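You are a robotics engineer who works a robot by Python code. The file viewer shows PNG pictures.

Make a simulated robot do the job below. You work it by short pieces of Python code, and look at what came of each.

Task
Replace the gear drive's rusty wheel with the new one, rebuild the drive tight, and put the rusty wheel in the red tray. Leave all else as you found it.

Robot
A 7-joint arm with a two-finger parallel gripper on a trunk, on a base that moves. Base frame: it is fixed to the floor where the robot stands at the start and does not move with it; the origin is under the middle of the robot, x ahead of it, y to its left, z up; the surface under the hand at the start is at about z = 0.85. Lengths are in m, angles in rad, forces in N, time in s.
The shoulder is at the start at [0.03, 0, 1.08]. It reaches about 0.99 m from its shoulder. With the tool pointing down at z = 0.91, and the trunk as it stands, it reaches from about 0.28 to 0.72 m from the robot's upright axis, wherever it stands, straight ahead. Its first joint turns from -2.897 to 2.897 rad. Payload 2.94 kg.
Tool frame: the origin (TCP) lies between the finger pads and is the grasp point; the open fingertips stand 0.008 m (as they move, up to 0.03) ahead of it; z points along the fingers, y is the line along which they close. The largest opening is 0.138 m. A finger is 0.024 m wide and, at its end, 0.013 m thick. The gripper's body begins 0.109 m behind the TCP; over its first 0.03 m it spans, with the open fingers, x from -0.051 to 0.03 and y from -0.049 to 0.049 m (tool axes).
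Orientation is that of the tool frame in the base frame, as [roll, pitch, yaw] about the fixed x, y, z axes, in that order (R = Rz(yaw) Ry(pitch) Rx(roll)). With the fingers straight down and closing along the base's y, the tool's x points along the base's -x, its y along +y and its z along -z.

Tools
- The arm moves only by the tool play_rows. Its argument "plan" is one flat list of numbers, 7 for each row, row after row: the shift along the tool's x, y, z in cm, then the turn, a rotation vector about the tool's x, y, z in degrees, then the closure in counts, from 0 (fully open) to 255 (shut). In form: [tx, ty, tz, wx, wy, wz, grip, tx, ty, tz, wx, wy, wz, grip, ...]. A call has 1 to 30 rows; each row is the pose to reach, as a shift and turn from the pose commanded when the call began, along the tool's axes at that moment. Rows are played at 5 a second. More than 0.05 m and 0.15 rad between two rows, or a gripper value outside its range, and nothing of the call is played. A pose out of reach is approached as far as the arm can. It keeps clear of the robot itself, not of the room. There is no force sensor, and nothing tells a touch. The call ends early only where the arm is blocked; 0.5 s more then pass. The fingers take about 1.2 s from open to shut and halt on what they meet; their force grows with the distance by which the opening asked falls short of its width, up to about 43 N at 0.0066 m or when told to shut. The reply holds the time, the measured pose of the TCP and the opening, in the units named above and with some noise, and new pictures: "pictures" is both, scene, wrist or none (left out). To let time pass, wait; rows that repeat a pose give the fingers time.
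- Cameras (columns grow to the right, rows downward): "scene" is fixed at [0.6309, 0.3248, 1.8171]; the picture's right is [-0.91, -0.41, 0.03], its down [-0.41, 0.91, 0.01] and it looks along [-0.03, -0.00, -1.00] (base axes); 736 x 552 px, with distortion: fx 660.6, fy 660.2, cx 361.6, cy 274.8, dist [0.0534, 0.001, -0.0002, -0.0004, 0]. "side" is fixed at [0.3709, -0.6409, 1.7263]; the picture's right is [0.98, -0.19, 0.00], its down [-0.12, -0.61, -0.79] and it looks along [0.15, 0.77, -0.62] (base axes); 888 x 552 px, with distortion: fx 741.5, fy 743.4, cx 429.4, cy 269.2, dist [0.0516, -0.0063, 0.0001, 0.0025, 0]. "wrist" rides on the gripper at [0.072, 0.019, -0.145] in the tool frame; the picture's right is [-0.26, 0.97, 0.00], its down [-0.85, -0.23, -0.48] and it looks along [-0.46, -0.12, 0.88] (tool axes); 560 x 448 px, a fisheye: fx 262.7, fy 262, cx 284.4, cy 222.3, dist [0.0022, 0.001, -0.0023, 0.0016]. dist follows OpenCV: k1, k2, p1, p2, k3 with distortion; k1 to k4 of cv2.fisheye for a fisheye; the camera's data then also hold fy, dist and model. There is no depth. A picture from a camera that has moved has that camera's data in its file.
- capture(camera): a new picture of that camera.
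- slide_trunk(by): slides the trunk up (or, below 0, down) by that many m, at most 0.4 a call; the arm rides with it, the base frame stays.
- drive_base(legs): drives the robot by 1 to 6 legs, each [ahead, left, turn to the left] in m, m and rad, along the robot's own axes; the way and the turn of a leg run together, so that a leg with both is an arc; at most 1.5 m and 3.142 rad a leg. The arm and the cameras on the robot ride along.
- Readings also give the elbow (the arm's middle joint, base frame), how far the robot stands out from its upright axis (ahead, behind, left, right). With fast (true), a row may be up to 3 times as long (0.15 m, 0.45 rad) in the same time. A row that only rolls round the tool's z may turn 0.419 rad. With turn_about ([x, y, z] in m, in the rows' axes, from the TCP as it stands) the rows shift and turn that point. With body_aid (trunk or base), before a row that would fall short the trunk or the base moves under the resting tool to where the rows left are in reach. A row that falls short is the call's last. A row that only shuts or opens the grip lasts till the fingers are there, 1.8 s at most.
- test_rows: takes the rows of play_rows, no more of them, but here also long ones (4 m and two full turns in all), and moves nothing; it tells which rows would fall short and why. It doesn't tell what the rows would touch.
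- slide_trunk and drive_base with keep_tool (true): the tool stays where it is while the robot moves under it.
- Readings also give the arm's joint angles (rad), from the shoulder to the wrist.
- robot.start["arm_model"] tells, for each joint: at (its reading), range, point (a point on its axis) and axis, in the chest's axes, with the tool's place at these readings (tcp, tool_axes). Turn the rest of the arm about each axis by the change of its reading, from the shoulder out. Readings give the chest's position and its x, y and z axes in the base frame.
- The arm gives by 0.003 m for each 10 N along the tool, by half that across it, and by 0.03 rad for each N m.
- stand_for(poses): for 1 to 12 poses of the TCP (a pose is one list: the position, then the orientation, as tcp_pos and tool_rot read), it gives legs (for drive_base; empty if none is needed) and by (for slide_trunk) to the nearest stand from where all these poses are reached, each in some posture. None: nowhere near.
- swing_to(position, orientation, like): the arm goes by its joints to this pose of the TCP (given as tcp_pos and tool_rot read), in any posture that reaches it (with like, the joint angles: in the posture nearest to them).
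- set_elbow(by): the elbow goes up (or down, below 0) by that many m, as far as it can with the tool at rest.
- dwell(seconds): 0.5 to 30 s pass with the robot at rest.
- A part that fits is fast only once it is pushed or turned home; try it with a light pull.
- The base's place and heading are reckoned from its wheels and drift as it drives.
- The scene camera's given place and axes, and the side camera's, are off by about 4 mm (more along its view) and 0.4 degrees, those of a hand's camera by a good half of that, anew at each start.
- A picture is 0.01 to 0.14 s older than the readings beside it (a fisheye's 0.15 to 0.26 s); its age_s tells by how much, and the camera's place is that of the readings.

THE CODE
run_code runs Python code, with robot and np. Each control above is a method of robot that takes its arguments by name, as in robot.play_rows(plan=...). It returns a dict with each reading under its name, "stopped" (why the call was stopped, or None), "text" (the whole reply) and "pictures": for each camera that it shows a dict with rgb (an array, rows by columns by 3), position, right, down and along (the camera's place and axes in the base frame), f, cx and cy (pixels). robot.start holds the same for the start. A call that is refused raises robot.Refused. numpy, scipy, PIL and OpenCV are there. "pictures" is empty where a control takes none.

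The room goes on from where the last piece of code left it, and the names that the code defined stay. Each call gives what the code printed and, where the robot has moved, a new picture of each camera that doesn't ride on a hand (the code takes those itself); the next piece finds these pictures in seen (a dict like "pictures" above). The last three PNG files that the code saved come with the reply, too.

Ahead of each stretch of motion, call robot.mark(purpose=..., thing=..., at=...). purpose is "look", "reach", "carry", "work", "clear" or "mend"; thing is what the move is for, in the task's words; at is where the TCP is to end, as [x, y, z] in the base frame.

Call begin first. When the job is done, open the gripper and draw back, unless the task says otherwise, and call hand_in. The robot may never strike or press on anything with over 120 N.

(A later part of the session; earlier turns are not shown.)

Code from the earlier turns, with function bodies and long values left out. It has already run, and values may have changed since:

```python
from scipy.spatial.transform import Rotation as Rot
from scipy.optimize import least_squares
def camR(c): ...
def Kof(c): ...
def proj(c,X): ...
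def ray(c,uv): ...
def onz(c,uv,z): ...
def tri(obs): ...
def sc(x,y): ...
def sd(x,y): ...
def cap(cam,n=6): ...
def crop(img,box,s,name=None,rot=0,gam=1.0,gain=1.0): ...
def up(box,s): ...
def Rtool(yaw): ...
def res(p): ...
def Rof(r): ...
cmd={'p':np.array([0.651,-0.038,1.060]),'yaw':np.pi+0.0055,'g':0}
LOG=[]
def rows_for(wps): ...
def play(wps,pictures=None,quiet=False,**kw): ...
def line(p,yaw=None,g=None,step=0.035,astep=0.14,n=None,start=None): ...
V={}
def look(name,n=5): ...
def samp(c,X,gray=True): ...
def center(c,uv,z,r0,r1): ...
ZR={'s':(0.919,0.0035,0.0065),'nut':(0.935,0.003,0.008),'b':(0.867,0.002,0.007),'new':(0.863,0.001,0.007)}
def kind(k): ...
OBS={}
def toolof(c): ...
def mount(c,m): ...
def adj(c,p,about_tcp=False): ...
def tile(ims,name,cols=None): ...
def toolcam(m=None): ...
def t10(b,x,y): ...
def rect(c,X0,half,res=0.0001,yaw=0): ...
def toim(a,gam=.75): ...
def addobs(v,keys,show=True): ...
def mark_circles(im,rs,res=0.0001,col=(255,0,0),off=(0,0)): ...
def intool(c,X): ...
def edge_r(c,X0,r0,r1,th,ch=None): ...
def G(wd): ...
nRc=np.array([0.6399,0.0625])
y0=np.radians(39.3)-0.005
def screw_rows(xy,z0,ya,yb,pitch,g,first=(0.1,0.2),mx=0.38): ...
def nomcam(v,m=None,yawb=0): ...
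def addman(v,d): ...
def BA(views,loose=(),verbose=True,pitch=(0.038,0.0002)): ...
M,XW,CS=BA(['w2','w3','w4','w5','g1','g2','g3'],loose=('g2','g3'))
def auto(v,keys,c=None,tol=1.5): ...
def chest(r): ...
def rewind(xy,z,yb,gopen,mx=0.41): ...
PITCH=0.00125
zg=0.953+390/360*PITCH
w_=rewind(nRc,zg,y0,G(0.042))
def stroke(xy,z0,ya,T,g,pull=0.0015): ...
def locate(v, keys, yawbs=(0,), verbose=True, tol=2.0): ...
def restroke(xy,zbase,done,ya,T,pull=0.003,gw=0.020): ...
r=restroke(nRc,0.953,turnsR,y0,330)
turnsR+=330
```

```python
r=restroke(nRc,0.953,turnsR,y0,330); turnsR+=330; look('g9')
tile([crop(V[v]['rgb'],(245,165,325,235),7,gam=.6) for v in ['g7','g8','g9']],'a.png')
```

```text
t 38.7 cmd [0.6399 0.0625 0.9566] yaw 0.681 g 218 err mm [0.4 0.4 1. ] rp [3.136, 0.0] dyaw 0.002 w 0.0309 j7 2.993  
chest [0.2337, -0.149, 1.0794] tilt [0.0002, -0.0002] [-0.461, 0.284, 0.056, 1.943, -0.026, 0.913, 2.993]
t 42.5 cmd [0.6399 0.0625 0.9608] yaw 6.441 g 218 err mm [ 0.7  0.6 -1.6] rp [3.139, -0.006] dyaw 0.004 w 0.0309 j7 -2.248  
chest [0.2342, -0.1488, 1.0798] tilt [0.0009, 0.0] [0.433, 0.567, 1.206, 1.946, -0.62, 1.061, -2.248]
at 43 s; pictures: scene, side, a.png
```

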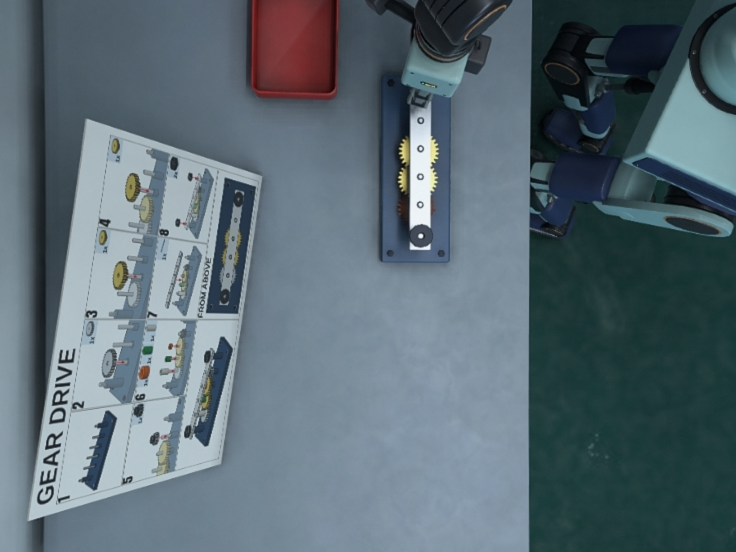

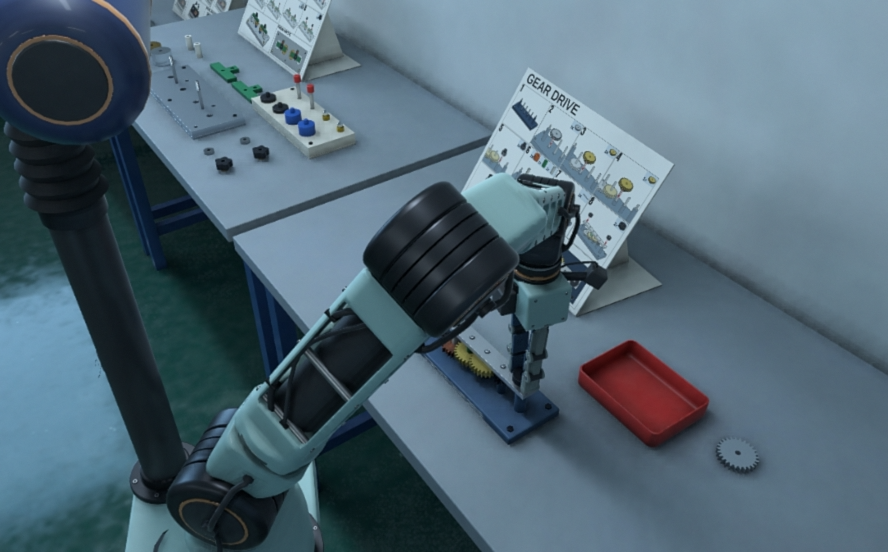

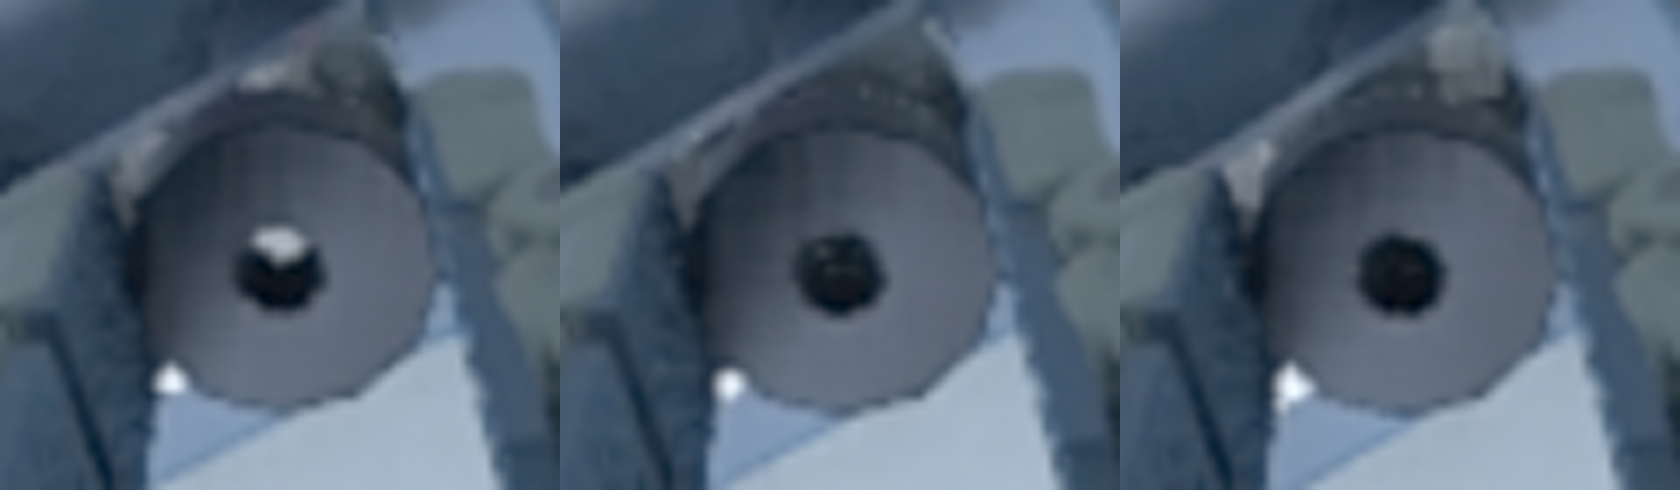

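```python
r=restroke(nRc,0.953,turnsR,y0,330); turnsR+=330; look('g10')
tile([crop(V[v]['rgb'],(245,155,325,235),7,gam=.6) for v in ['g8','g9','g10']],'a.png')
```

```text
t 47.4 cmd [0.6399 0.0625 0.9578] yaw 0.681 g 218 err mm [-0.4  0.3  1.1] rp [-3.141, -0.005] dyaw -0.001 w 0.0309 j7 2.981  
chest [0.2336, -0.149, 1.0794] tilt [0.0001, -0.0002] [-0.464, 0.279, 0.045, 1.944, -0.012, 0.915, 2.981]
t 51.7 cmd [0.6399 0.0625 0.9619] yaw 6.441 g 218 err mm [ 0.1 -0.7 -1.2] rp [3.139, -0.004] dyaw -0.002 w 0.0309 j7 -2.271  
chest [0.234, -0.1482, 1.0808] tilt [0.0001, 0.0] [0.421, 0.546, 1.182, 1.941, -0.59, 1.054, -2.271]
at 52 s; pictures: scene, side, a.png
```

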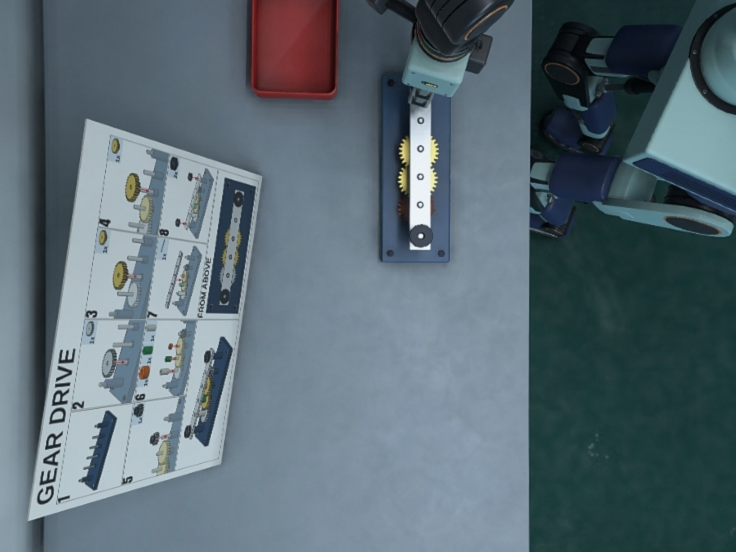

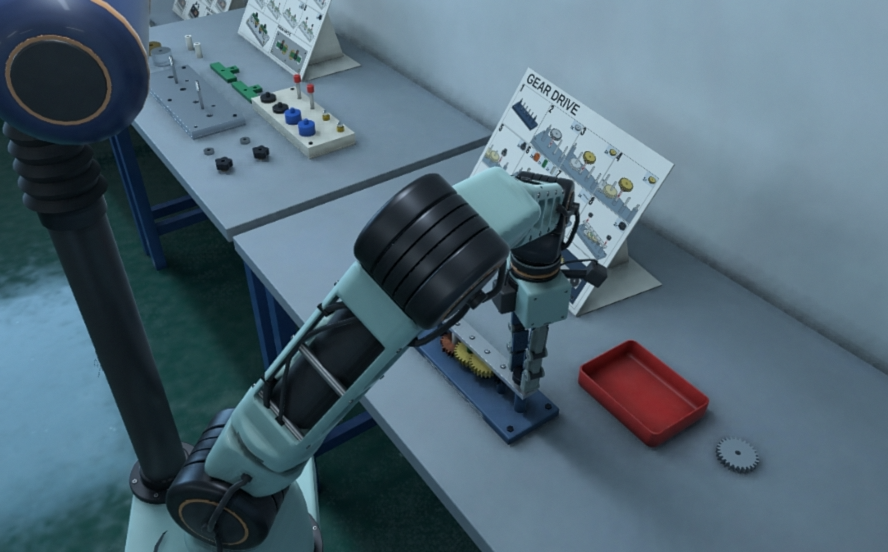

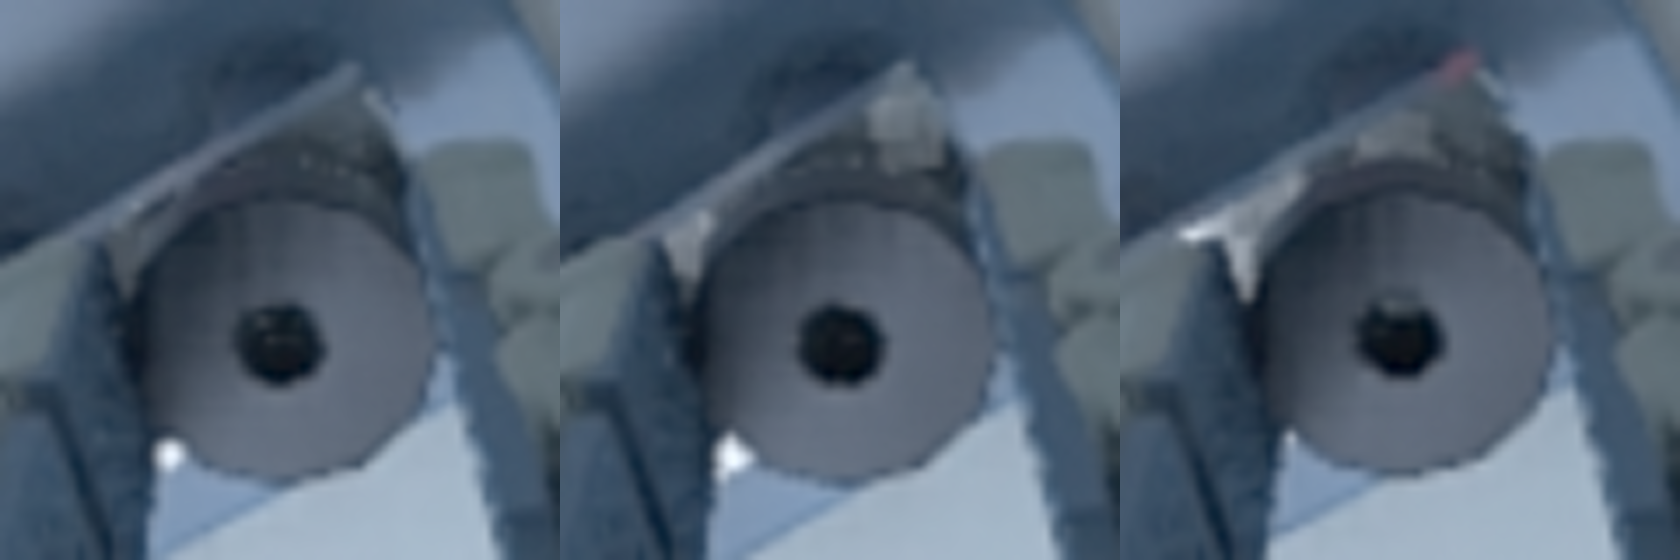

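```python
r=play(line(cmd['p']+[0,0,0.003],n=2)); print(chest(r),r['joint angles']); look('g11')
tile([crop(V[v]['rgb'],(245,155,325,235),7,gam=.6) for v in ['g9','g10','g11']],'a.png')
```

```text
t 52.5 cmd [0.6399 0.0625 0.9649] yaw 6.441 g 218 err mm [ 0.3 -0.3 -1.3] rp [3.139, -0.004] dyaw -0.004 w 0.0309 j7 -2.271  
chest [0.2339, -0.1482, 1.0808] tilt [0.0, 0.0001] [0.422, 0.541, 1.187, 1.937, -0.585, 1.059, -2.271]
at 52 s; pictures: scene, side, a.png
```

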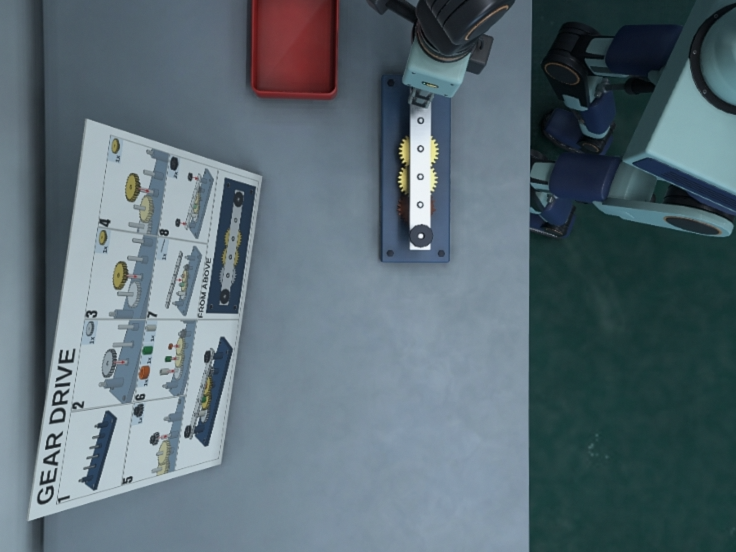

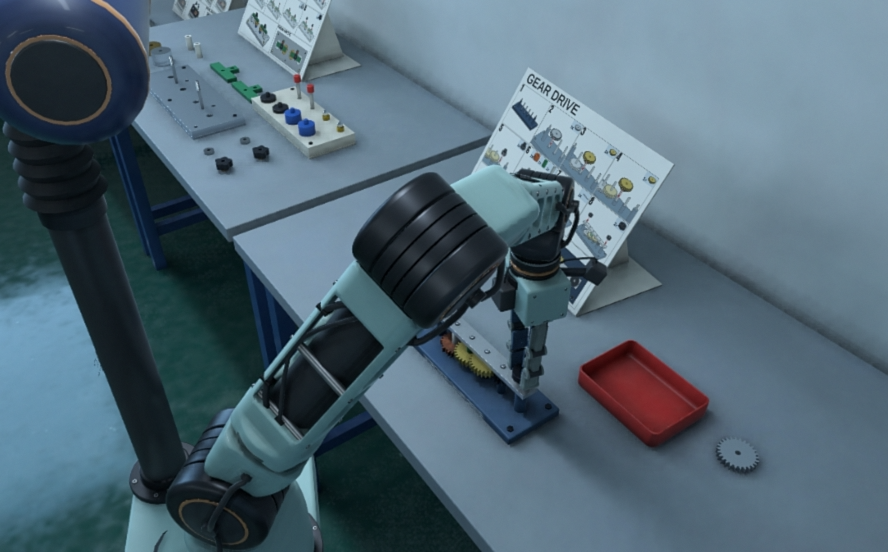

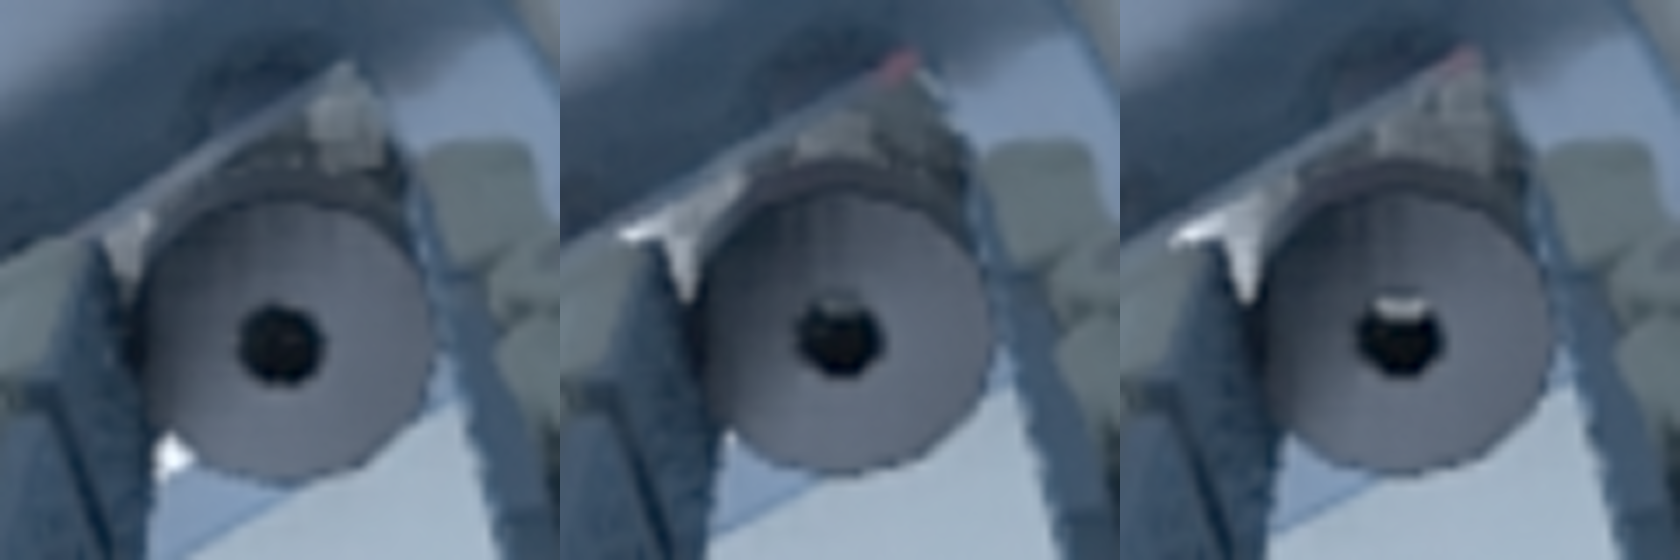

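```python
O=np.mean([XW['s%d'%i][:2] for i in (1,2,3,4)],0); U=XW['s4'][:2]-XW['s1'][:2]; U/=np.linalg.norm(U); N=np.array([-U[1],U[0]])
def un(u,n,z): return np.r_[O+u*U+n*N,z]
def toun(X): return np.array([(X[:2]-O)@U,(X[:2]-O)@N,X[2]])
print(O,U,N,np.degrees(np.arctan2(N[1],N[0])),{k:toun(X) for k,X in XW.items()})
def path(pts,yaw=None,g=None,vmax=0.04,acc=0.012,rad=0.03,amax=0.36,turn=(None,None),endslow=0.003):
    """smooth rows through pts (corners rounded); yaw and grip change between arc lengths turn=(after, before end)"""
    P_=[cmd['p'].copy()]+[np.array(p,float) for p in pts]; C=[P_[0]]
    for i in range(1,len(P_)-1):
        a,b,c=P_[i-1],P_[i],P_[i+1]; la,lc=np.linalg.norm(a-b),np.linalg.norm(c-b)
        rd=rad[i-1] if np.ndim(rad) else rad
        A=b+(a-b)/la*min(rd,la*(0.5 if i>1 else 1)); Cc=b+(c-b)/lc*min(rd,lc*(0.5 if i<len(P_)-2 else 1))
        for t in np.linspace(0,1,12): C.append((1-t)**2*A+2*t*(1-t)*b+t*t*Cc)
    C.append(P_[-1]); C=np.array(C); s=np.r_[0,np.cumsum(np.linalg.norm(np.diff(C,axis=0),axis=1))]; L=s[-1]
    yaw=cmd['yaw'] if yaw is None else yaw; g=cmd['g'] if g is None else g
    s0=turn[0] or 0; s1=L-(turn[1] or 0); dy=yaw-cmd['yaw']
    ss=np.linspace(0,L,600); f=np.clip((ss-s0)/max(s1-s0,1e-6),0,1); f=0.5*f+0.5*(3*f*f-2*f**3)
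    v=np.minimum(vmax,np.minimum(np.sqrt(0.004**2+2*acc*ss),np.sqrt(endslow**2+2*acc*0.6*(L-ss))))
    dt=np.maximum(np.diff(ss)/v[1:],np.abs(np.diff(f)*dy)/amax); T=np.r_[0,np.cumsum(dt)]; n=int(np.ceil(T[-1]))
    out=[]
    for t in np.linspace(0,T[-1],n+1)[1:]:
        x=np.interp(t,T,ss); ff=np.interp(x,ss,f)
        out.append((np.array([np.interp(x,s,C[:,k]) for k in range(3)]),cmd['yaw']+dy*ff,cmd['g']+(g-cmd['g'])*ff))
    return out
def run(w_,settle=False,**kw):
    w_=list(w_)
    if settle: w_.append(w_[-1])
    while len(w_)>30: play(w_[:30],quiet=True,**kw); w_=w_[30:]
    r=play(w_,**kw); print('   ',chest(r)); return r
ZT=0.853
PARK={'nutR':un(0.185,-0.02,0)[:2],'nutL':un(-0.185,-0.02,0)[:2]}
robot.mark(purpose="carry",thing="right nut, to the bench",at=[*PARK['nutR'],0.888])
w_=path([np.r_[nRc,0.995],np.r_[PARK['nutR'],0.995],np.r_[PARK['nutR'],0.8885]],yaw=3.565,turn=(0.015,0.02),rad=[0.02,0.04])
print(len(w_))
try: r=run(w_,settle=True)
except robot.Refused as e: print('refused',e)
look('p1'); crop(V['p1']['rgb'],(0,0,560,448),2.5,'a.png')
```

```text
[0.5985 0.1531] [ 0.4158 -0.9095] [0.9095 0.4158] 24.570534217321256 {'bFL': array([-0.121 ,  0.0372,  0.8665]), 'bFR': array([0.1217, 0.037 , 0.8665]), 'bNL': array([-0.1214, -0.0367,  0.8665]), 'bNR': array([ 0.1218, -0.0365,  0.8665]), 'new': array([0.3293, 0.2016, 0.8613]), 'nutL': array([-0.0998, -0.0001,  0.9341]), 'nutR': array([0.0995, 0.0001, 0.9339]), 's1': array([-0.0568, -0.    ,  0.9181]), 's2': array([-0.0189,  0.    ,  0.9181]), 's3': array([0.0189, 0.    , 0.9181]), 's4': array([ 0.0568, -0.    ,  0.9181])}
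12
refused row 2 steps farther than a row can; nothing moved
at 52 s; pictures: scene, side, a.png
```

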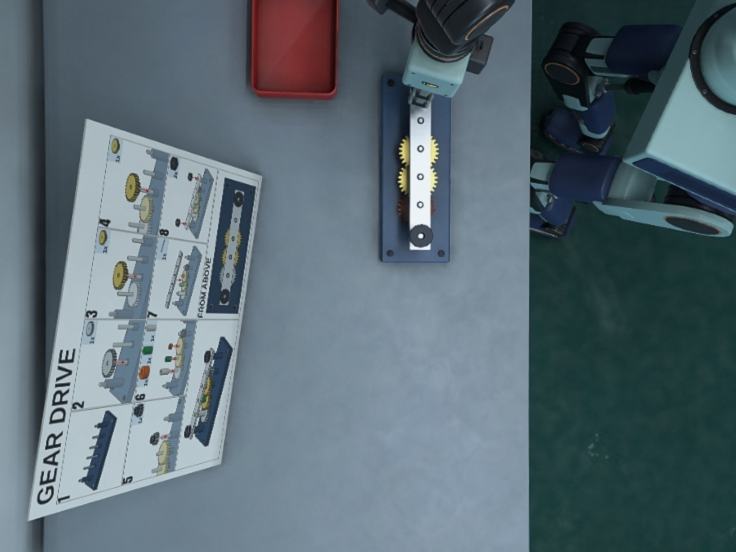

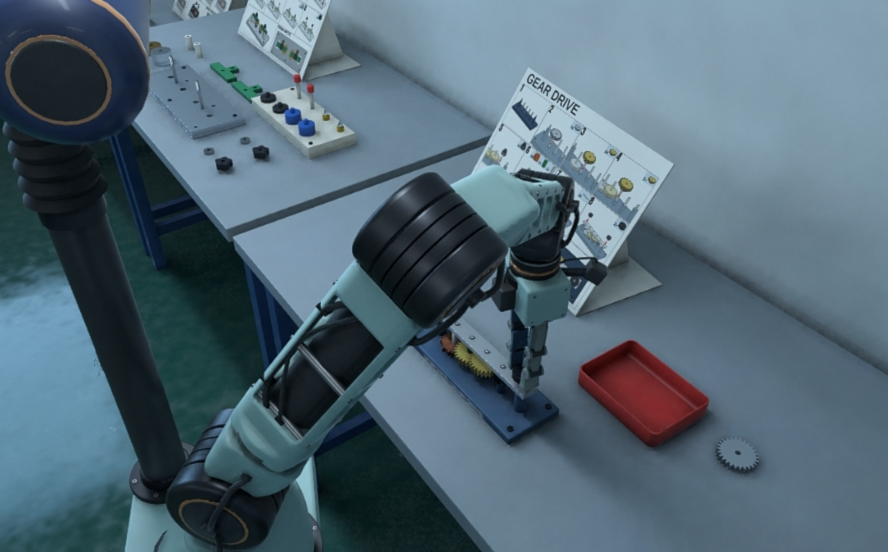

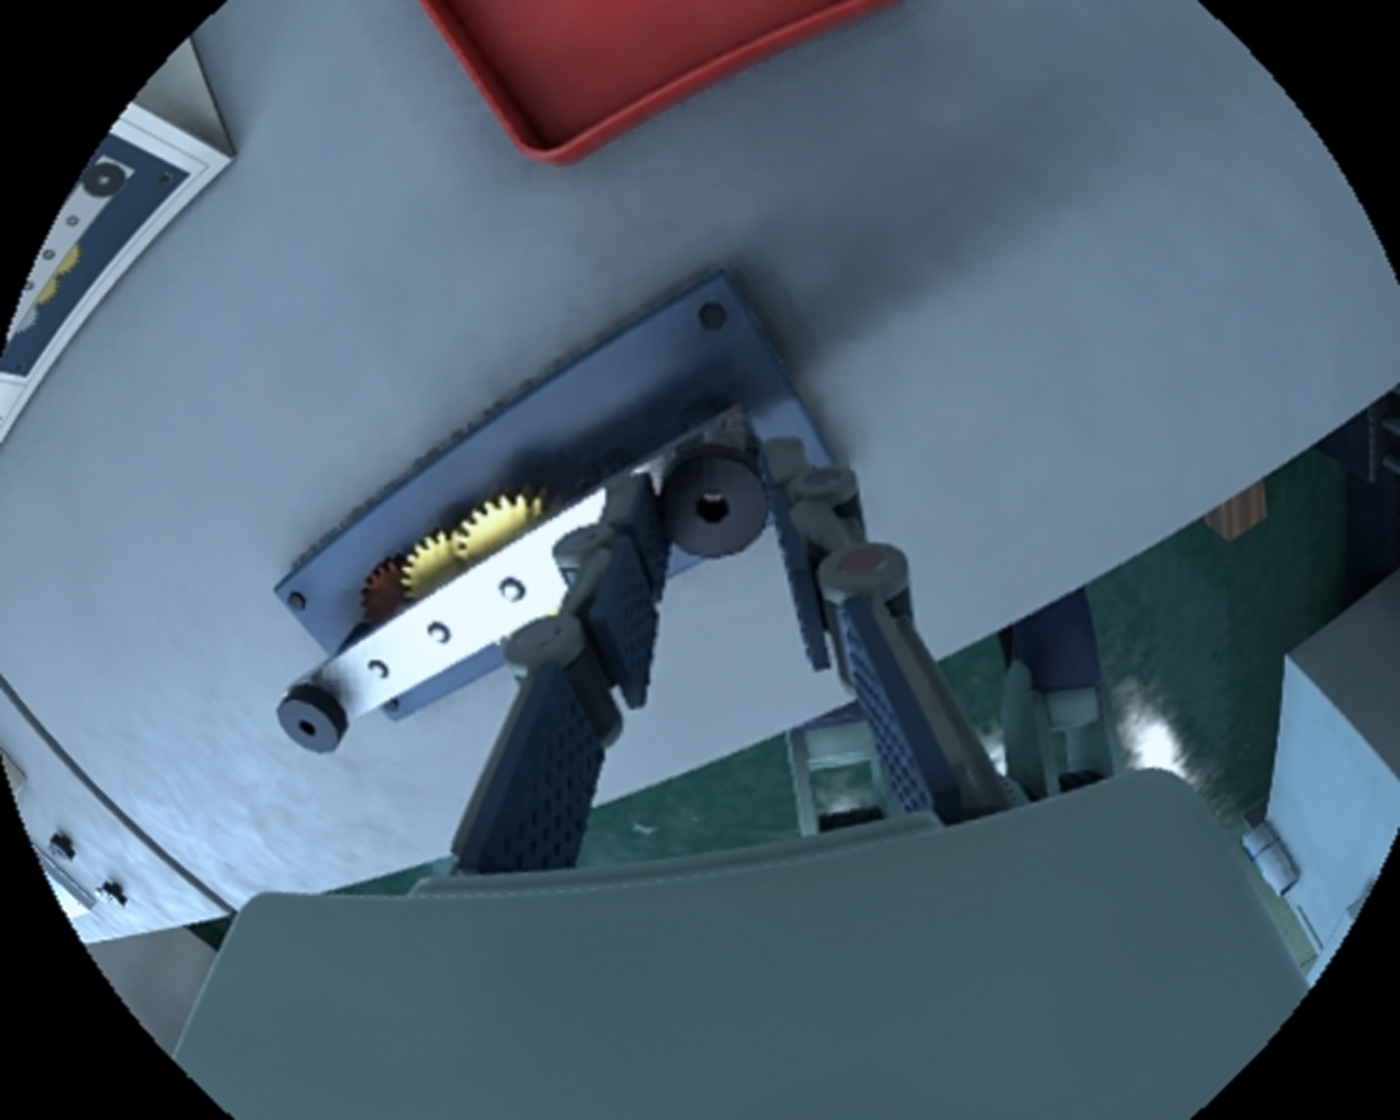

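```python
import functools
_path=path
def path(pts,yaw=None,g=None,vmax=0.04,acc=0.009,rad=0.03,amax=0.143,turn=(None,None),endslow=0.001):
    return _path(pts,yaw,g,vmax,acc,rad,amax,turn,endslow)
w_=path([np.r_[nRc,0.995],np.r_[PARK['nutR'],0.995],np.r_[PARK['nutR'],0.8885]],yaw=3.57,turn=(0.015,0.015),rad=[0.02,0.04])
print(len(w_), np.round([toun(p)[[0,2]] for p,_,_ in w_],3).T)
r=run(w_,settle=True)
look('p1'); crop(V['p1']['rgb'],(0,0,560,448),2.5,'a.png')
```

```text
24 [[0.1   0.103 0.112 0.122 0.13  0.138 0.145 0.152 0.159 0.165 0.171 0.176 0.18  0.183 0.184 0.185 0.185 0.185 0.185 0.185 0.185 0.185 0.185 0.185]
 [0.974 0.988 0.994 0.995 0.995 0.995 0.995 0.995 0.994 0.991 0.988 0.984 0.978 0.972 0.965 0.958 0.95  0.942 0.933 0.924 0.912 0.899 0.891 0.888]]
t 57.5 cmd [ 0.6573 -0.0235  0.8885] yaw 3.570 g 218 err mm [-0.8  1.  -0.2] rp [-3.139, -0.002] dyaw 0.003 w 0.0309 j7 0.152  
    chest [0.234, -0.1482, 1.0803] tilt [0.0001, 0.0]
at 58 s; pictures: scene, side, a.png
```

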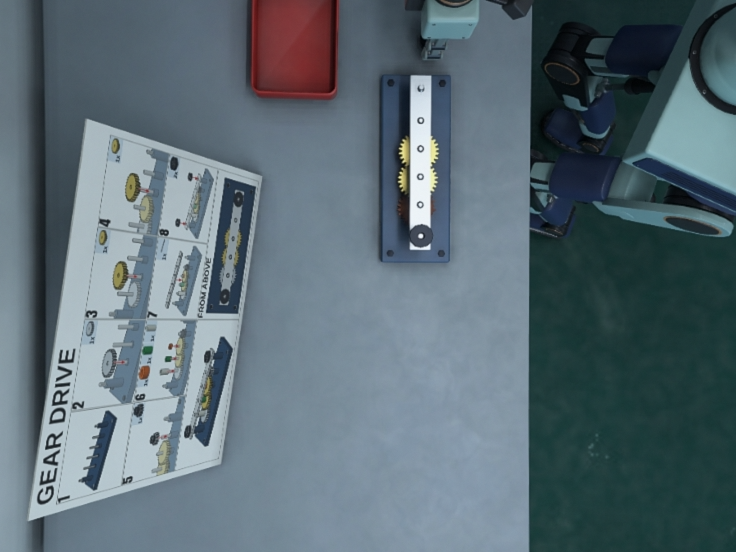

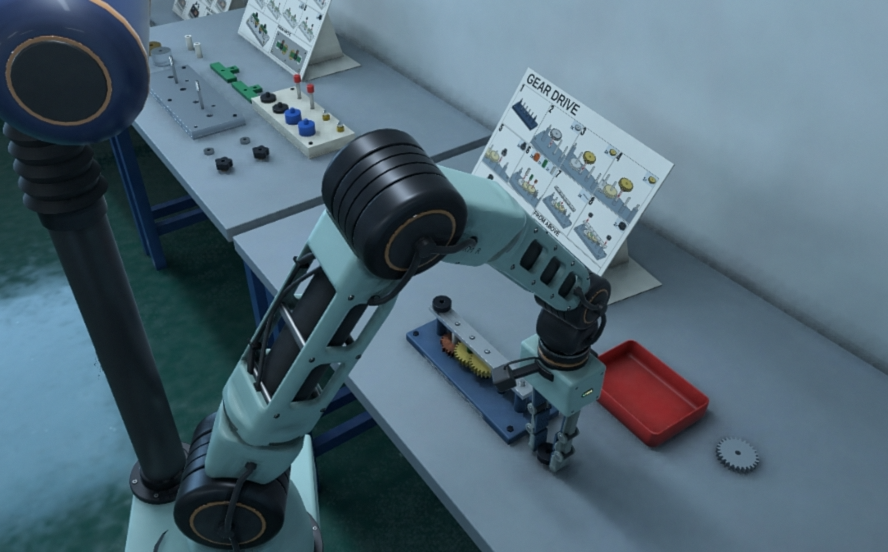

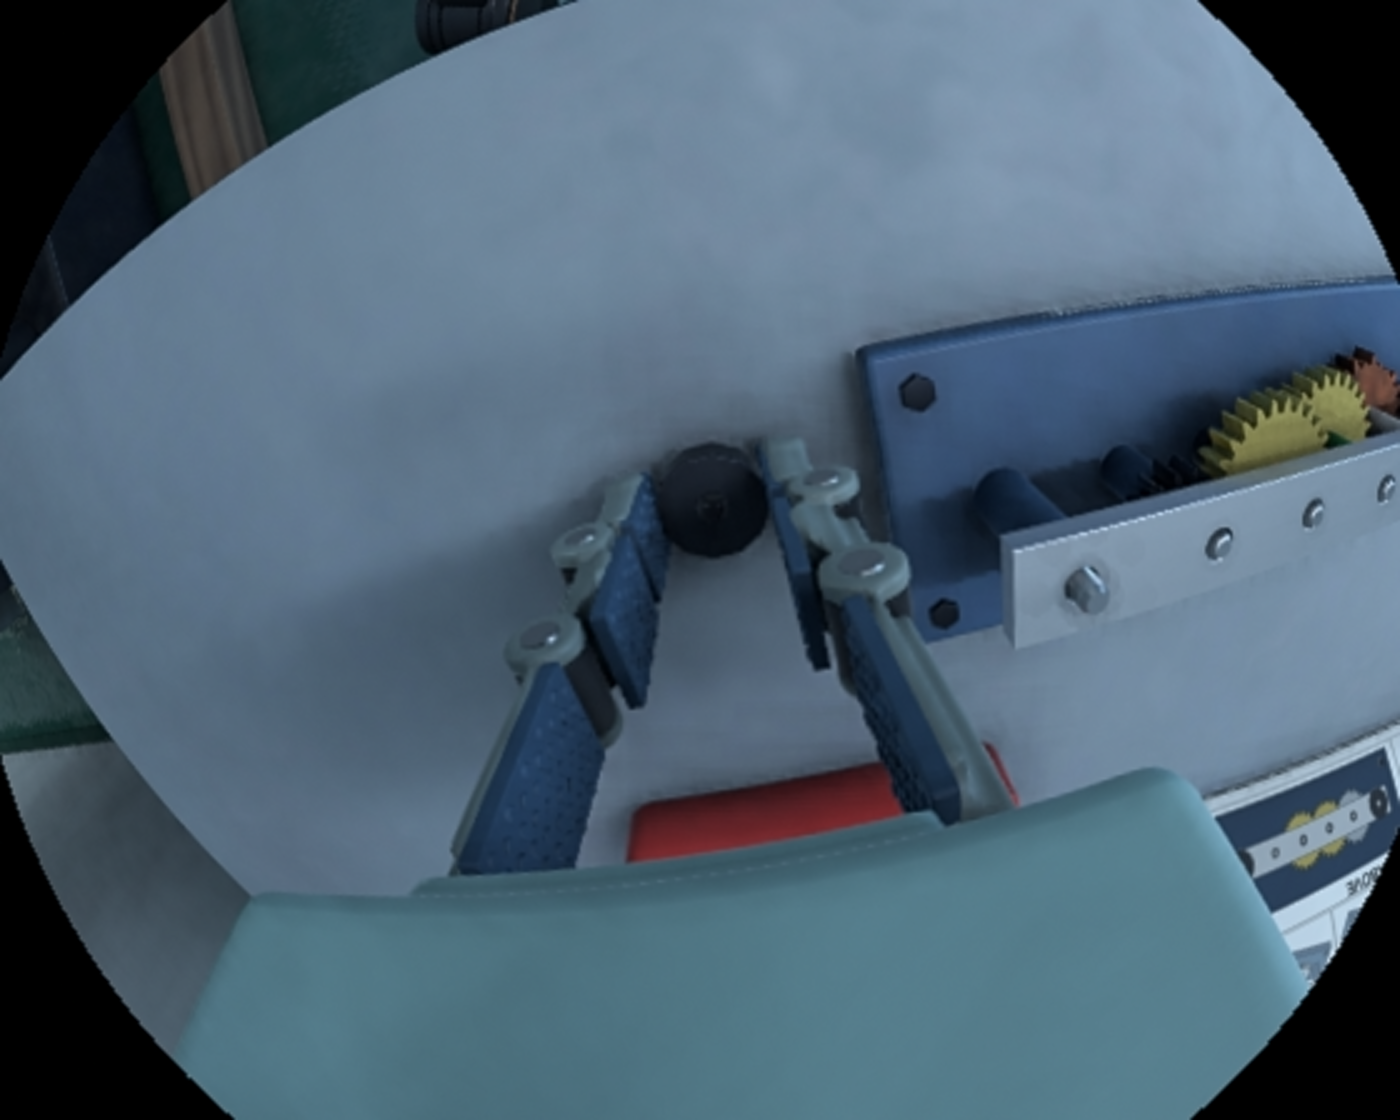

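```python
addman('p1',{'s4':(1219,545),'s3':(1313,514),'bNR':(917,392),'bFR':(943,612)})
M,XW,CS2=BA(['w2','w3','w4','w5','g1','g2','g3','g4','g5','p1'],loose=('g2','g3','g4','g5')); CS.update(CS2)
crop(V['p1']['rgb'],(330,110,560,280),7,'a.png',gam=.7)
crop(V['w4']['rgb'],(280,95,350,215),9,'b.png',gam=.7)
```

```text
cost 35.43192467030997 mount [-0.0005 -0.0006  0.0005 -0.0024 -0.0018 -0.0037] [0.0004 0.0003 0.0007 0.0015 0.0021 0.0015]
tips [0.008  0.1383 0.027  0.073  0.0281 0.052 ]
w2 [-0.0001  0.      0.      0.      0.0017  0.0042] z 1.0600
w3 [-0.0008 -0.0007  0.0002 -0.0017  0.0017  0.013 ] z 1.0202
w4 [-0.0001 -0.0002  0.0002  0.0007  0.0002  0.02  ] z 0.9902
w5 [ 0.0002  0.0002 -0.0005 -0.0015 -0.      0.0036] z 0.9535
g1 [ 0.0006 -0.0002 -0.0005 -0.0013 -0.0004 -0.0003] z 0.9525
g2 [-0.0006 -0.0004 -0.0017 -0.0009 -0.0004  0.0065] z 0.9525
g3 [ 0.0007 -0.0004 -0.0019 -0.0007 -0.0004 -0.0373] z 0.9534
g4 [ 0.0003  0.0002 -0.0021 -0.002  -0.0018 -0.0045] z 0.9534
g5 [ 0.0007 -0.0001  0.0006  0.0025  0.0002  0.0018] z 0.9550
p1 [-0.0002  0.0011  0.0006  0.003   0.0004  0.0022] z 0.8891
bFL [0.5811 0.2793 0.865 ] [0.9585 0.9813 0.9989]
bFR [0.6828 0.0574 0.865 ] [0.3181 0.3205 0.9792]
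bNL [0.5134 0.2487 0.865 ] [0.9913 1.0439 0.9912]
bNR [0.6157 0.0266 0.865 ] [0.3399 0.3628 1.0018]
new [ 0.92   -0.063   0.8604] [1.9933 1.2411 2.1269]
nutL [0.5559 0.2445 0.9327] [0.8519 0.7636 0.8577]
nutR [0.6398 0.0623 0.9326] [0.3235 0.3169 0.8618]
s1 [0.574  0.2052 0.9167] [0.6678 0.5487 0.7855]
s2 [0.5899 0.1706 0.9167] [0.5511 0.4529 0.784 ]
s3 [0.6058 0.136  0.9167] [0.4432 0.3708 0.783 ]
s4 [0.6217 0.1013 0.9167] [0.3502 0.3089 0.7825]
pitch 0.038109878228926156
at 58 s; pictures: a.png, b.png
```

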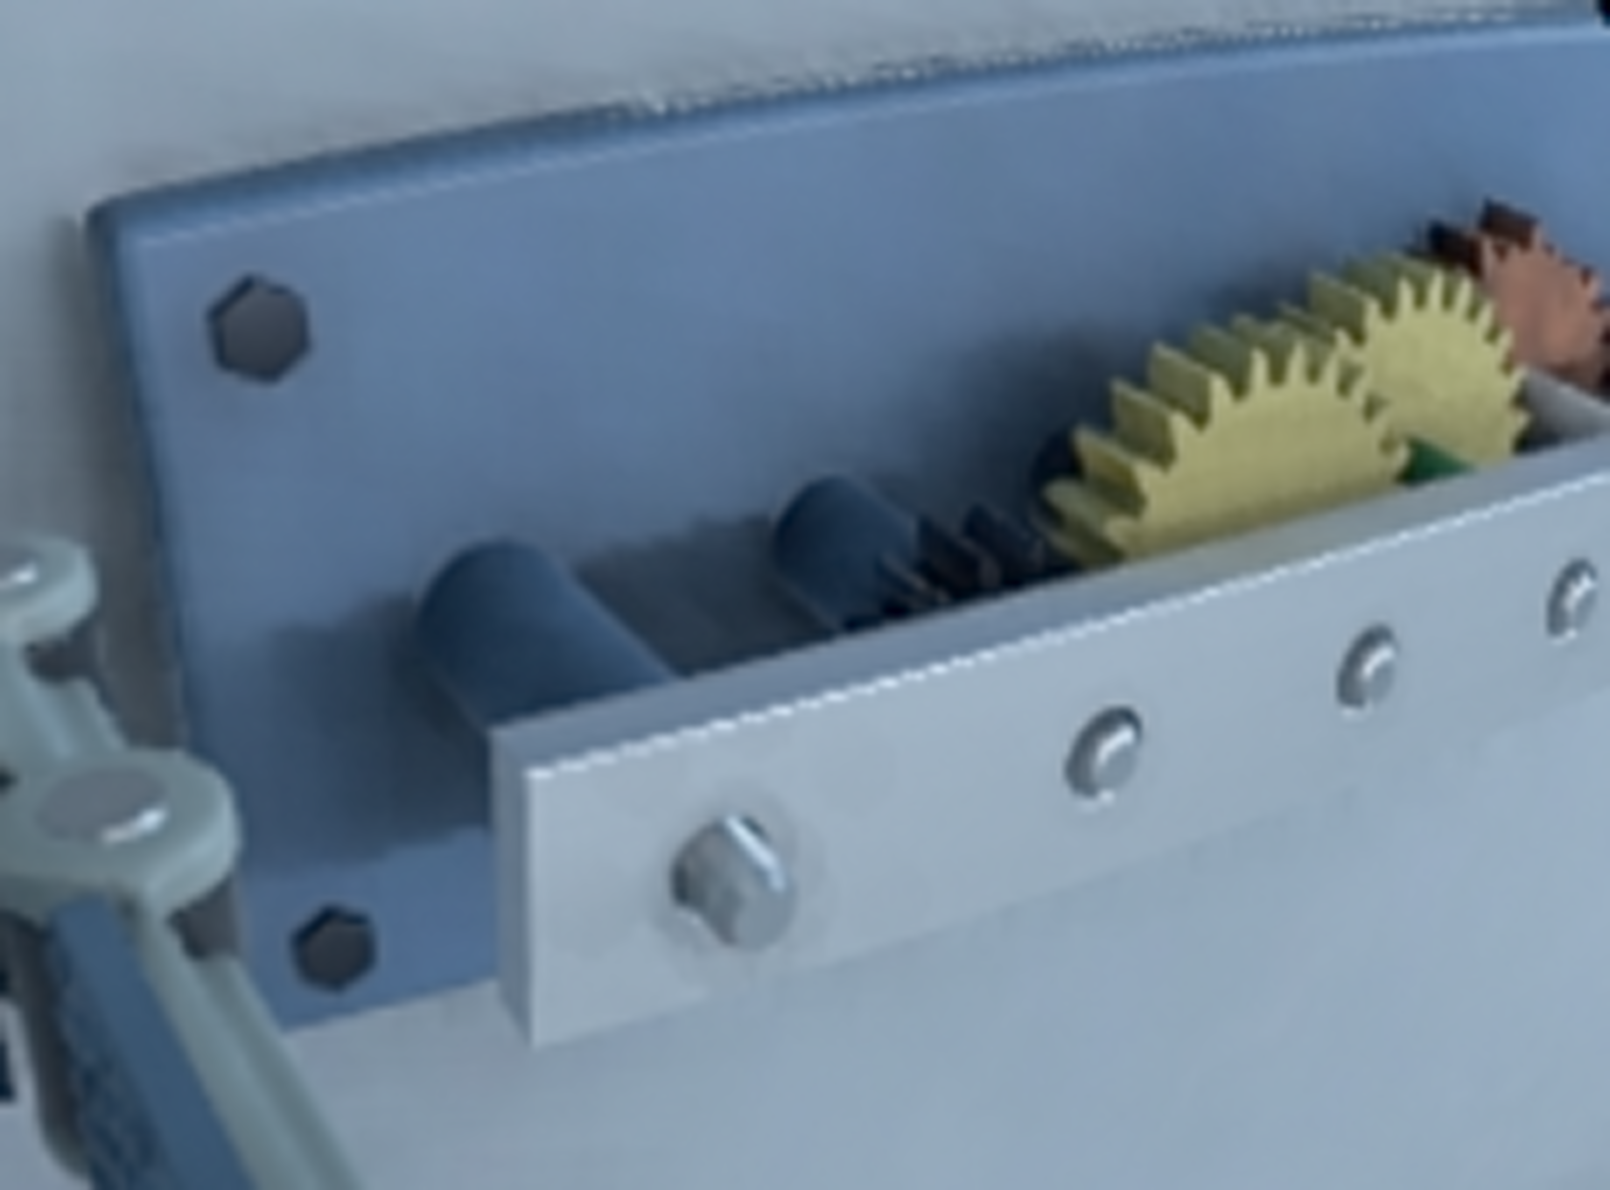

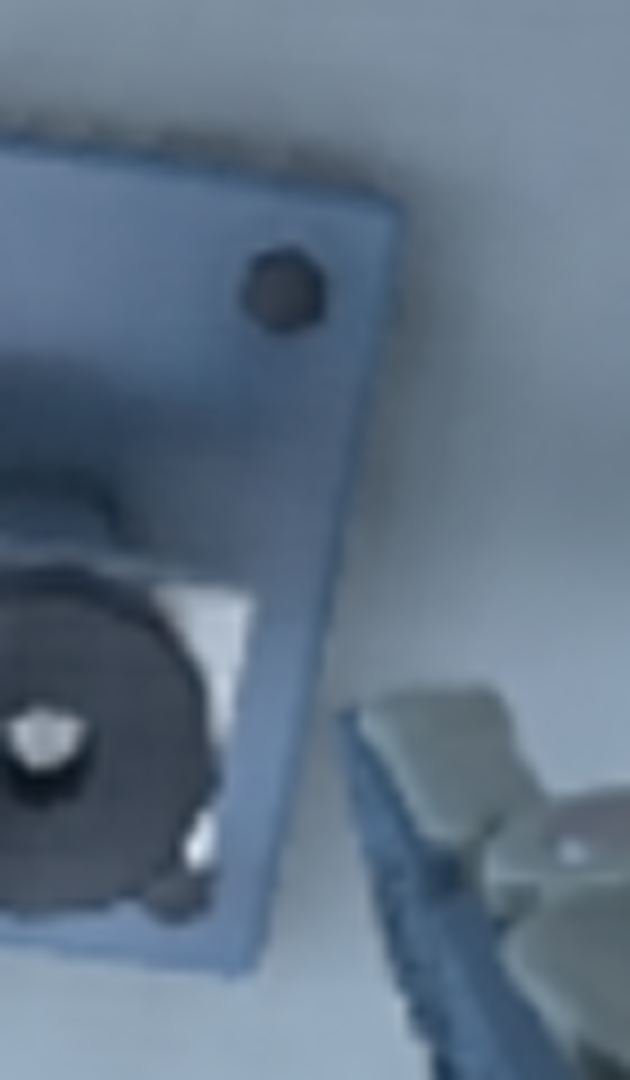

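```python
r=play(line(np.r_[PARK['nutR'],0.8850],n=2)); print(chest(r)); look('p2')
O=np.mean([XW['s%d'%i][:2] for i in (1,2,3,4)],0); U=XW['s4'][:2]-XW['s1'][:2]; U/=np.linalg.norm(U); N=np.array([-U[1],U[0]])
c=CS['p1']; f7=up((330,110),7)
def zat(c,uv,xy):
    d=ray(c,uv)[0]; t=((np.array(xy)-c['position'][:2])@d[:2])/(d[:2]@d[:2]); X=c['position']+t*d; return X[2],np.linalg.norm(X[:2]-xy)
Xt=onz(c,f7(527,772),0.9167)[0]; print('bar corner',toun(Xt),toun(onz(c,f7(533,1047),0.9167)[0]),'bottom',zat(c,f7(492,730),Xt[:2]))
print('stud top',zat(c,f7(752,908),XW['nutR'][:2]))
Xp=onz(c,f7(125,237),0.8635)[0]; print('plate corner',toun(Xp),zat(c,f7(86,205),Xp[:2]))
for k in ['s4','bNR']:
    print(k,OBS['p1'][k],center(V['p2'],OBS['p1'][k],*ZR[kind(k)])[0])
locate('p2',['s4','s3','bNR','bFR']);locate('p1',['s4','s3','bNR','bFR']);
```

```text
t 58.2 cmd [ 0.6573 -0.0235  0.885 ] yaw 3.570 g 218 err mm [-0.6  1.1  2.1] rp [-3.139, -0.002] dyaw 0.003 w 0.0309 j7 0.157  
chest [0.2339, -0.1482, 1.0803] tilt [0.0001, 0.0001]
bar corner [ 0.1186 -0.0142  0.9167] [0.1184 0.0136 0.9167] bottom (np.float64(0.9094219028969242), np.float64(2.7504681404912973e-05))
stud top (np.float64(0.9225313192102189), np.float64(0.0004610287469030366))
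plate corner [ 0.1336 -0.0484  0.8635] (np.float64(0.8462891633200771), np.float64(0.00010828032135334626))
s4 [487.3986 216.7514] [491.4712 213.0709]
bNR [366.3622 156.9242] [369.5543 158.7078]
p2 ['s4', 's3', 'bNR', 'bFR'] d [-0.0001  0.0001  0.0006 -0.0006 -0.      0.0034] tcp [ 0.6571 -0.0234  0.8856] cost 0.2
p1 ['bNR', 'bFR'] d [-0.0003  0.0011  0.0008  0.0001  0.      0.0003] tcp [ 0.657  -0.0224  0.8893] cost 0.2
at 58 s; pictures: scene, side
```

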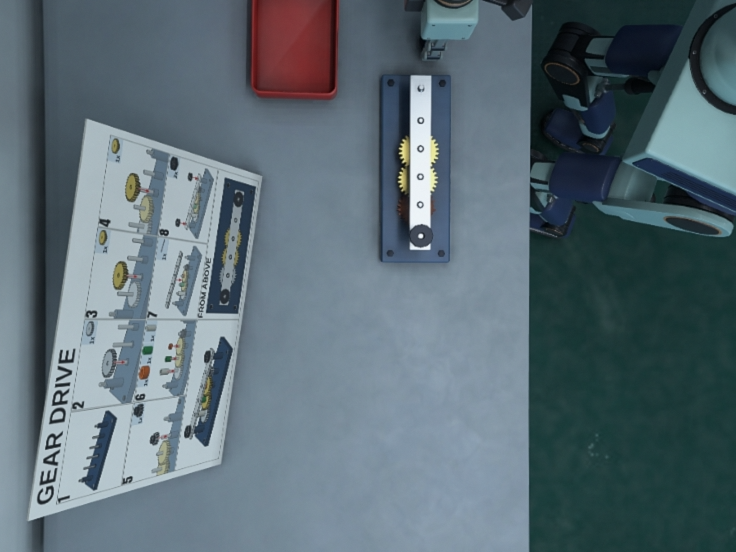

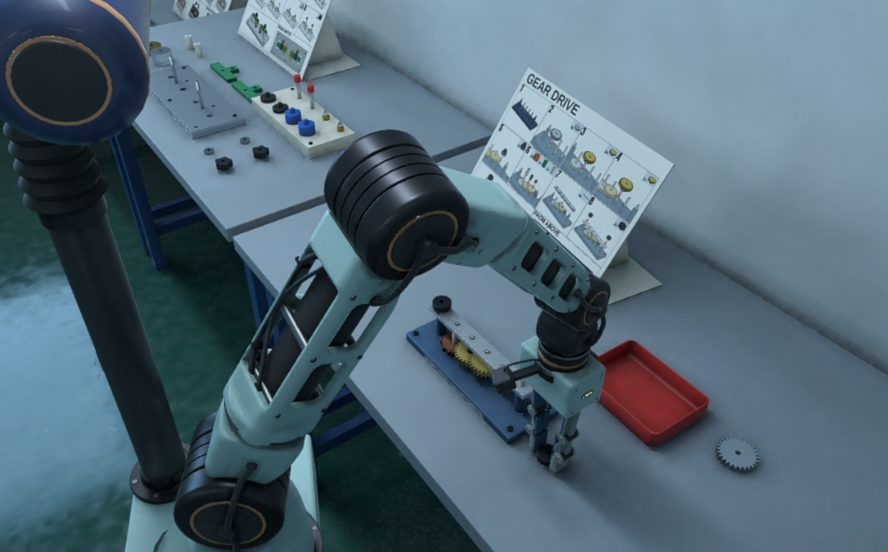

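```python
AM=robot.start['arm_model']
def fk(r):
    qs=np.array(r['joint angles'])-np.array(AM['at']); p=np.array(AM['tcp']); R=np.array(AM['tool_axes']).T
    for i in range(6,-1,-1):
        Q=Rot.from_rotvec(np.array(AM['axis'][i])/np.linalg.norm(AM['axis'][i])*qs[i]).as_matrix(); o=np.array(AM['point'][i]); p=o+Q@(p-o); R=Q@R
    A=np.array(r['chest axes']).T
    return np.array(r['chest position'])+A@p, A@R
r=play(line(np.r_[PARK['nutR'],0.882],n=2)); print(chest(r)); look('p3')
locate('p3',['s4','s3','bNR','bFR'],tol=3)
for cm,rr in LOG: print(cm['p'],'yaw %.2f'%cm['yaw'],np.round((np.array(rr['tcp_pos'])-cm['p'])*1000,1),np.round((fk(rr)[0]-cm['p'])*1000,1),rr['chest axes'][2][:2])
```

```text
t 58.8 cmd [ 0.6573 -0.0235  0.882 ] yaw 3.570 g 218 err mm [-0.7  1.1  5. ] rp [-3.139, -0.002] dyaw 0.003 w 0.0309 j7 0.155  
chest [0.2329, -0.1492, 1.0802] tilt [-0.0007, -0.0001]
p3 ['s4', 's3', 'bNR', 'bFR'] d [ 0.0009  0.0017 -0.0004 -0.0005 -0.0027  0.0168] tcp [ 0.6582 -0.0218  0.8816] cost 14.9
[0.64  0.035 1.02 ] yaw 1.99 [-0.7  0.5 -0.1] [-0.8  0.8  0.2] [0.0, -0.0001]
[0.636 0.06  0.99 ] yaw 0.82 [ 1.2  1.1 -0.5] [0.2 0.2 0.5] [0.0001, 0.0]
[0.6399 0.0626 0.954 ] yaw 0.82 [-0.2  0.5  0.7] [-0.2  0.7  0. ] [0.0, 0.0]
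[0.6399 0.0625 0.953 ] yaw 0.68 [ 0.7  0.6 -0.5] [-0.2  0.8 -0.2] [0.0001, -0.0001]
[0.6399 0.0625 0.9541] yaw 3.56 [ 1.2  0.4 -0.8] [ 0.3 -0.5 -1.4] [0.0004, -0.0001]
[0.6399 0.0625 0.9553] yaw 6.44 [ 1.6  0.7 -1.5] [ 0.5 -0.2 -1.8] [0.0006, 0.0002]
[0.6399 0.0625 0.9555] yaw 7.49 [ 0.1  1.2 -1.4] [ 0.2  0.  -1.8] [0.0001, 0.0003]
[0.6399 0.0625 0.9544] yaw 0.68 [0.5 0.  0.9] [0.2 0.1 0.5] [0.0001, -0.0002]
[0.6399 0.0625 0.957 ] yaw 6.44 [-0.5 -0.5 -0.8] [-0.  -0.7 -1.5] [0.0003, -0.0003]
[0.6399 0.0625 0.96  ] yaw 6.44 [-0.5 -0.5 -3.8] [-0.1  0.1 -4. ] [0.0008, 0.0002]
[0.6399 0.0625 0.9555] yaw 0.68 [-0.4 -0.1  0.7] [ 0.7 -0.2 -0.2] [0.0002, -0.0002]
[0.6399 0.0625 0.9596] yaw 6.44 [ 0.4 -0.4 -2.3] [ 0.4  0.1 -3.1] [0.0006, 0.0004]
[0.6399 0.0625 0.9566] yaw 0.68 [0.4 0.4 1. ] [0.7 0.7 0.4] [0.0002, -0.0002]
[0.6399 0.0625 0.9608] yaw 6.44 [ 0.7  0.6 -1.6] [ 0.8 -0.3 -2.4] [0.0009, 0.0]
[0.6399 0.0625 0.9578] yaw 0.68 [-0.4  0.3  1.1] [ 0.5 -0.1  1.1] [0.0001, -0.0002]
[0.6399 0.0625 0.9619] yaw 6.44 [ 0.1 -0.7 -1.2] [1.  0.7 0.1] [0.0001, 0.0]
[0.6399 0.0625 0.9649] yaw 6.44 [ 0.3 -0.3 -1.3] [0.7 2.1 0.4] [0.0, 0.0001]
[ 0.6573 -0.0235  0.8885] yaw 3.57 [-0.8  1.  -0.2] [0.2 1.8 0.8] [0.0001, 0.0]
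[ 0.6573 -0.0235  0.885 ] yaw 3.57 [-0.6  1.1  2.1] [-0.4  2.2  0.9] [0.0001, 0.0001]
[ 0.6573 -0.0235  0.882 ] yaw 3.57 [-0.7  1.1  5. ] [-0.2  0.4  3.7] [-0.0007, -0.0001]
at 59 s; pictures: scene, side
```

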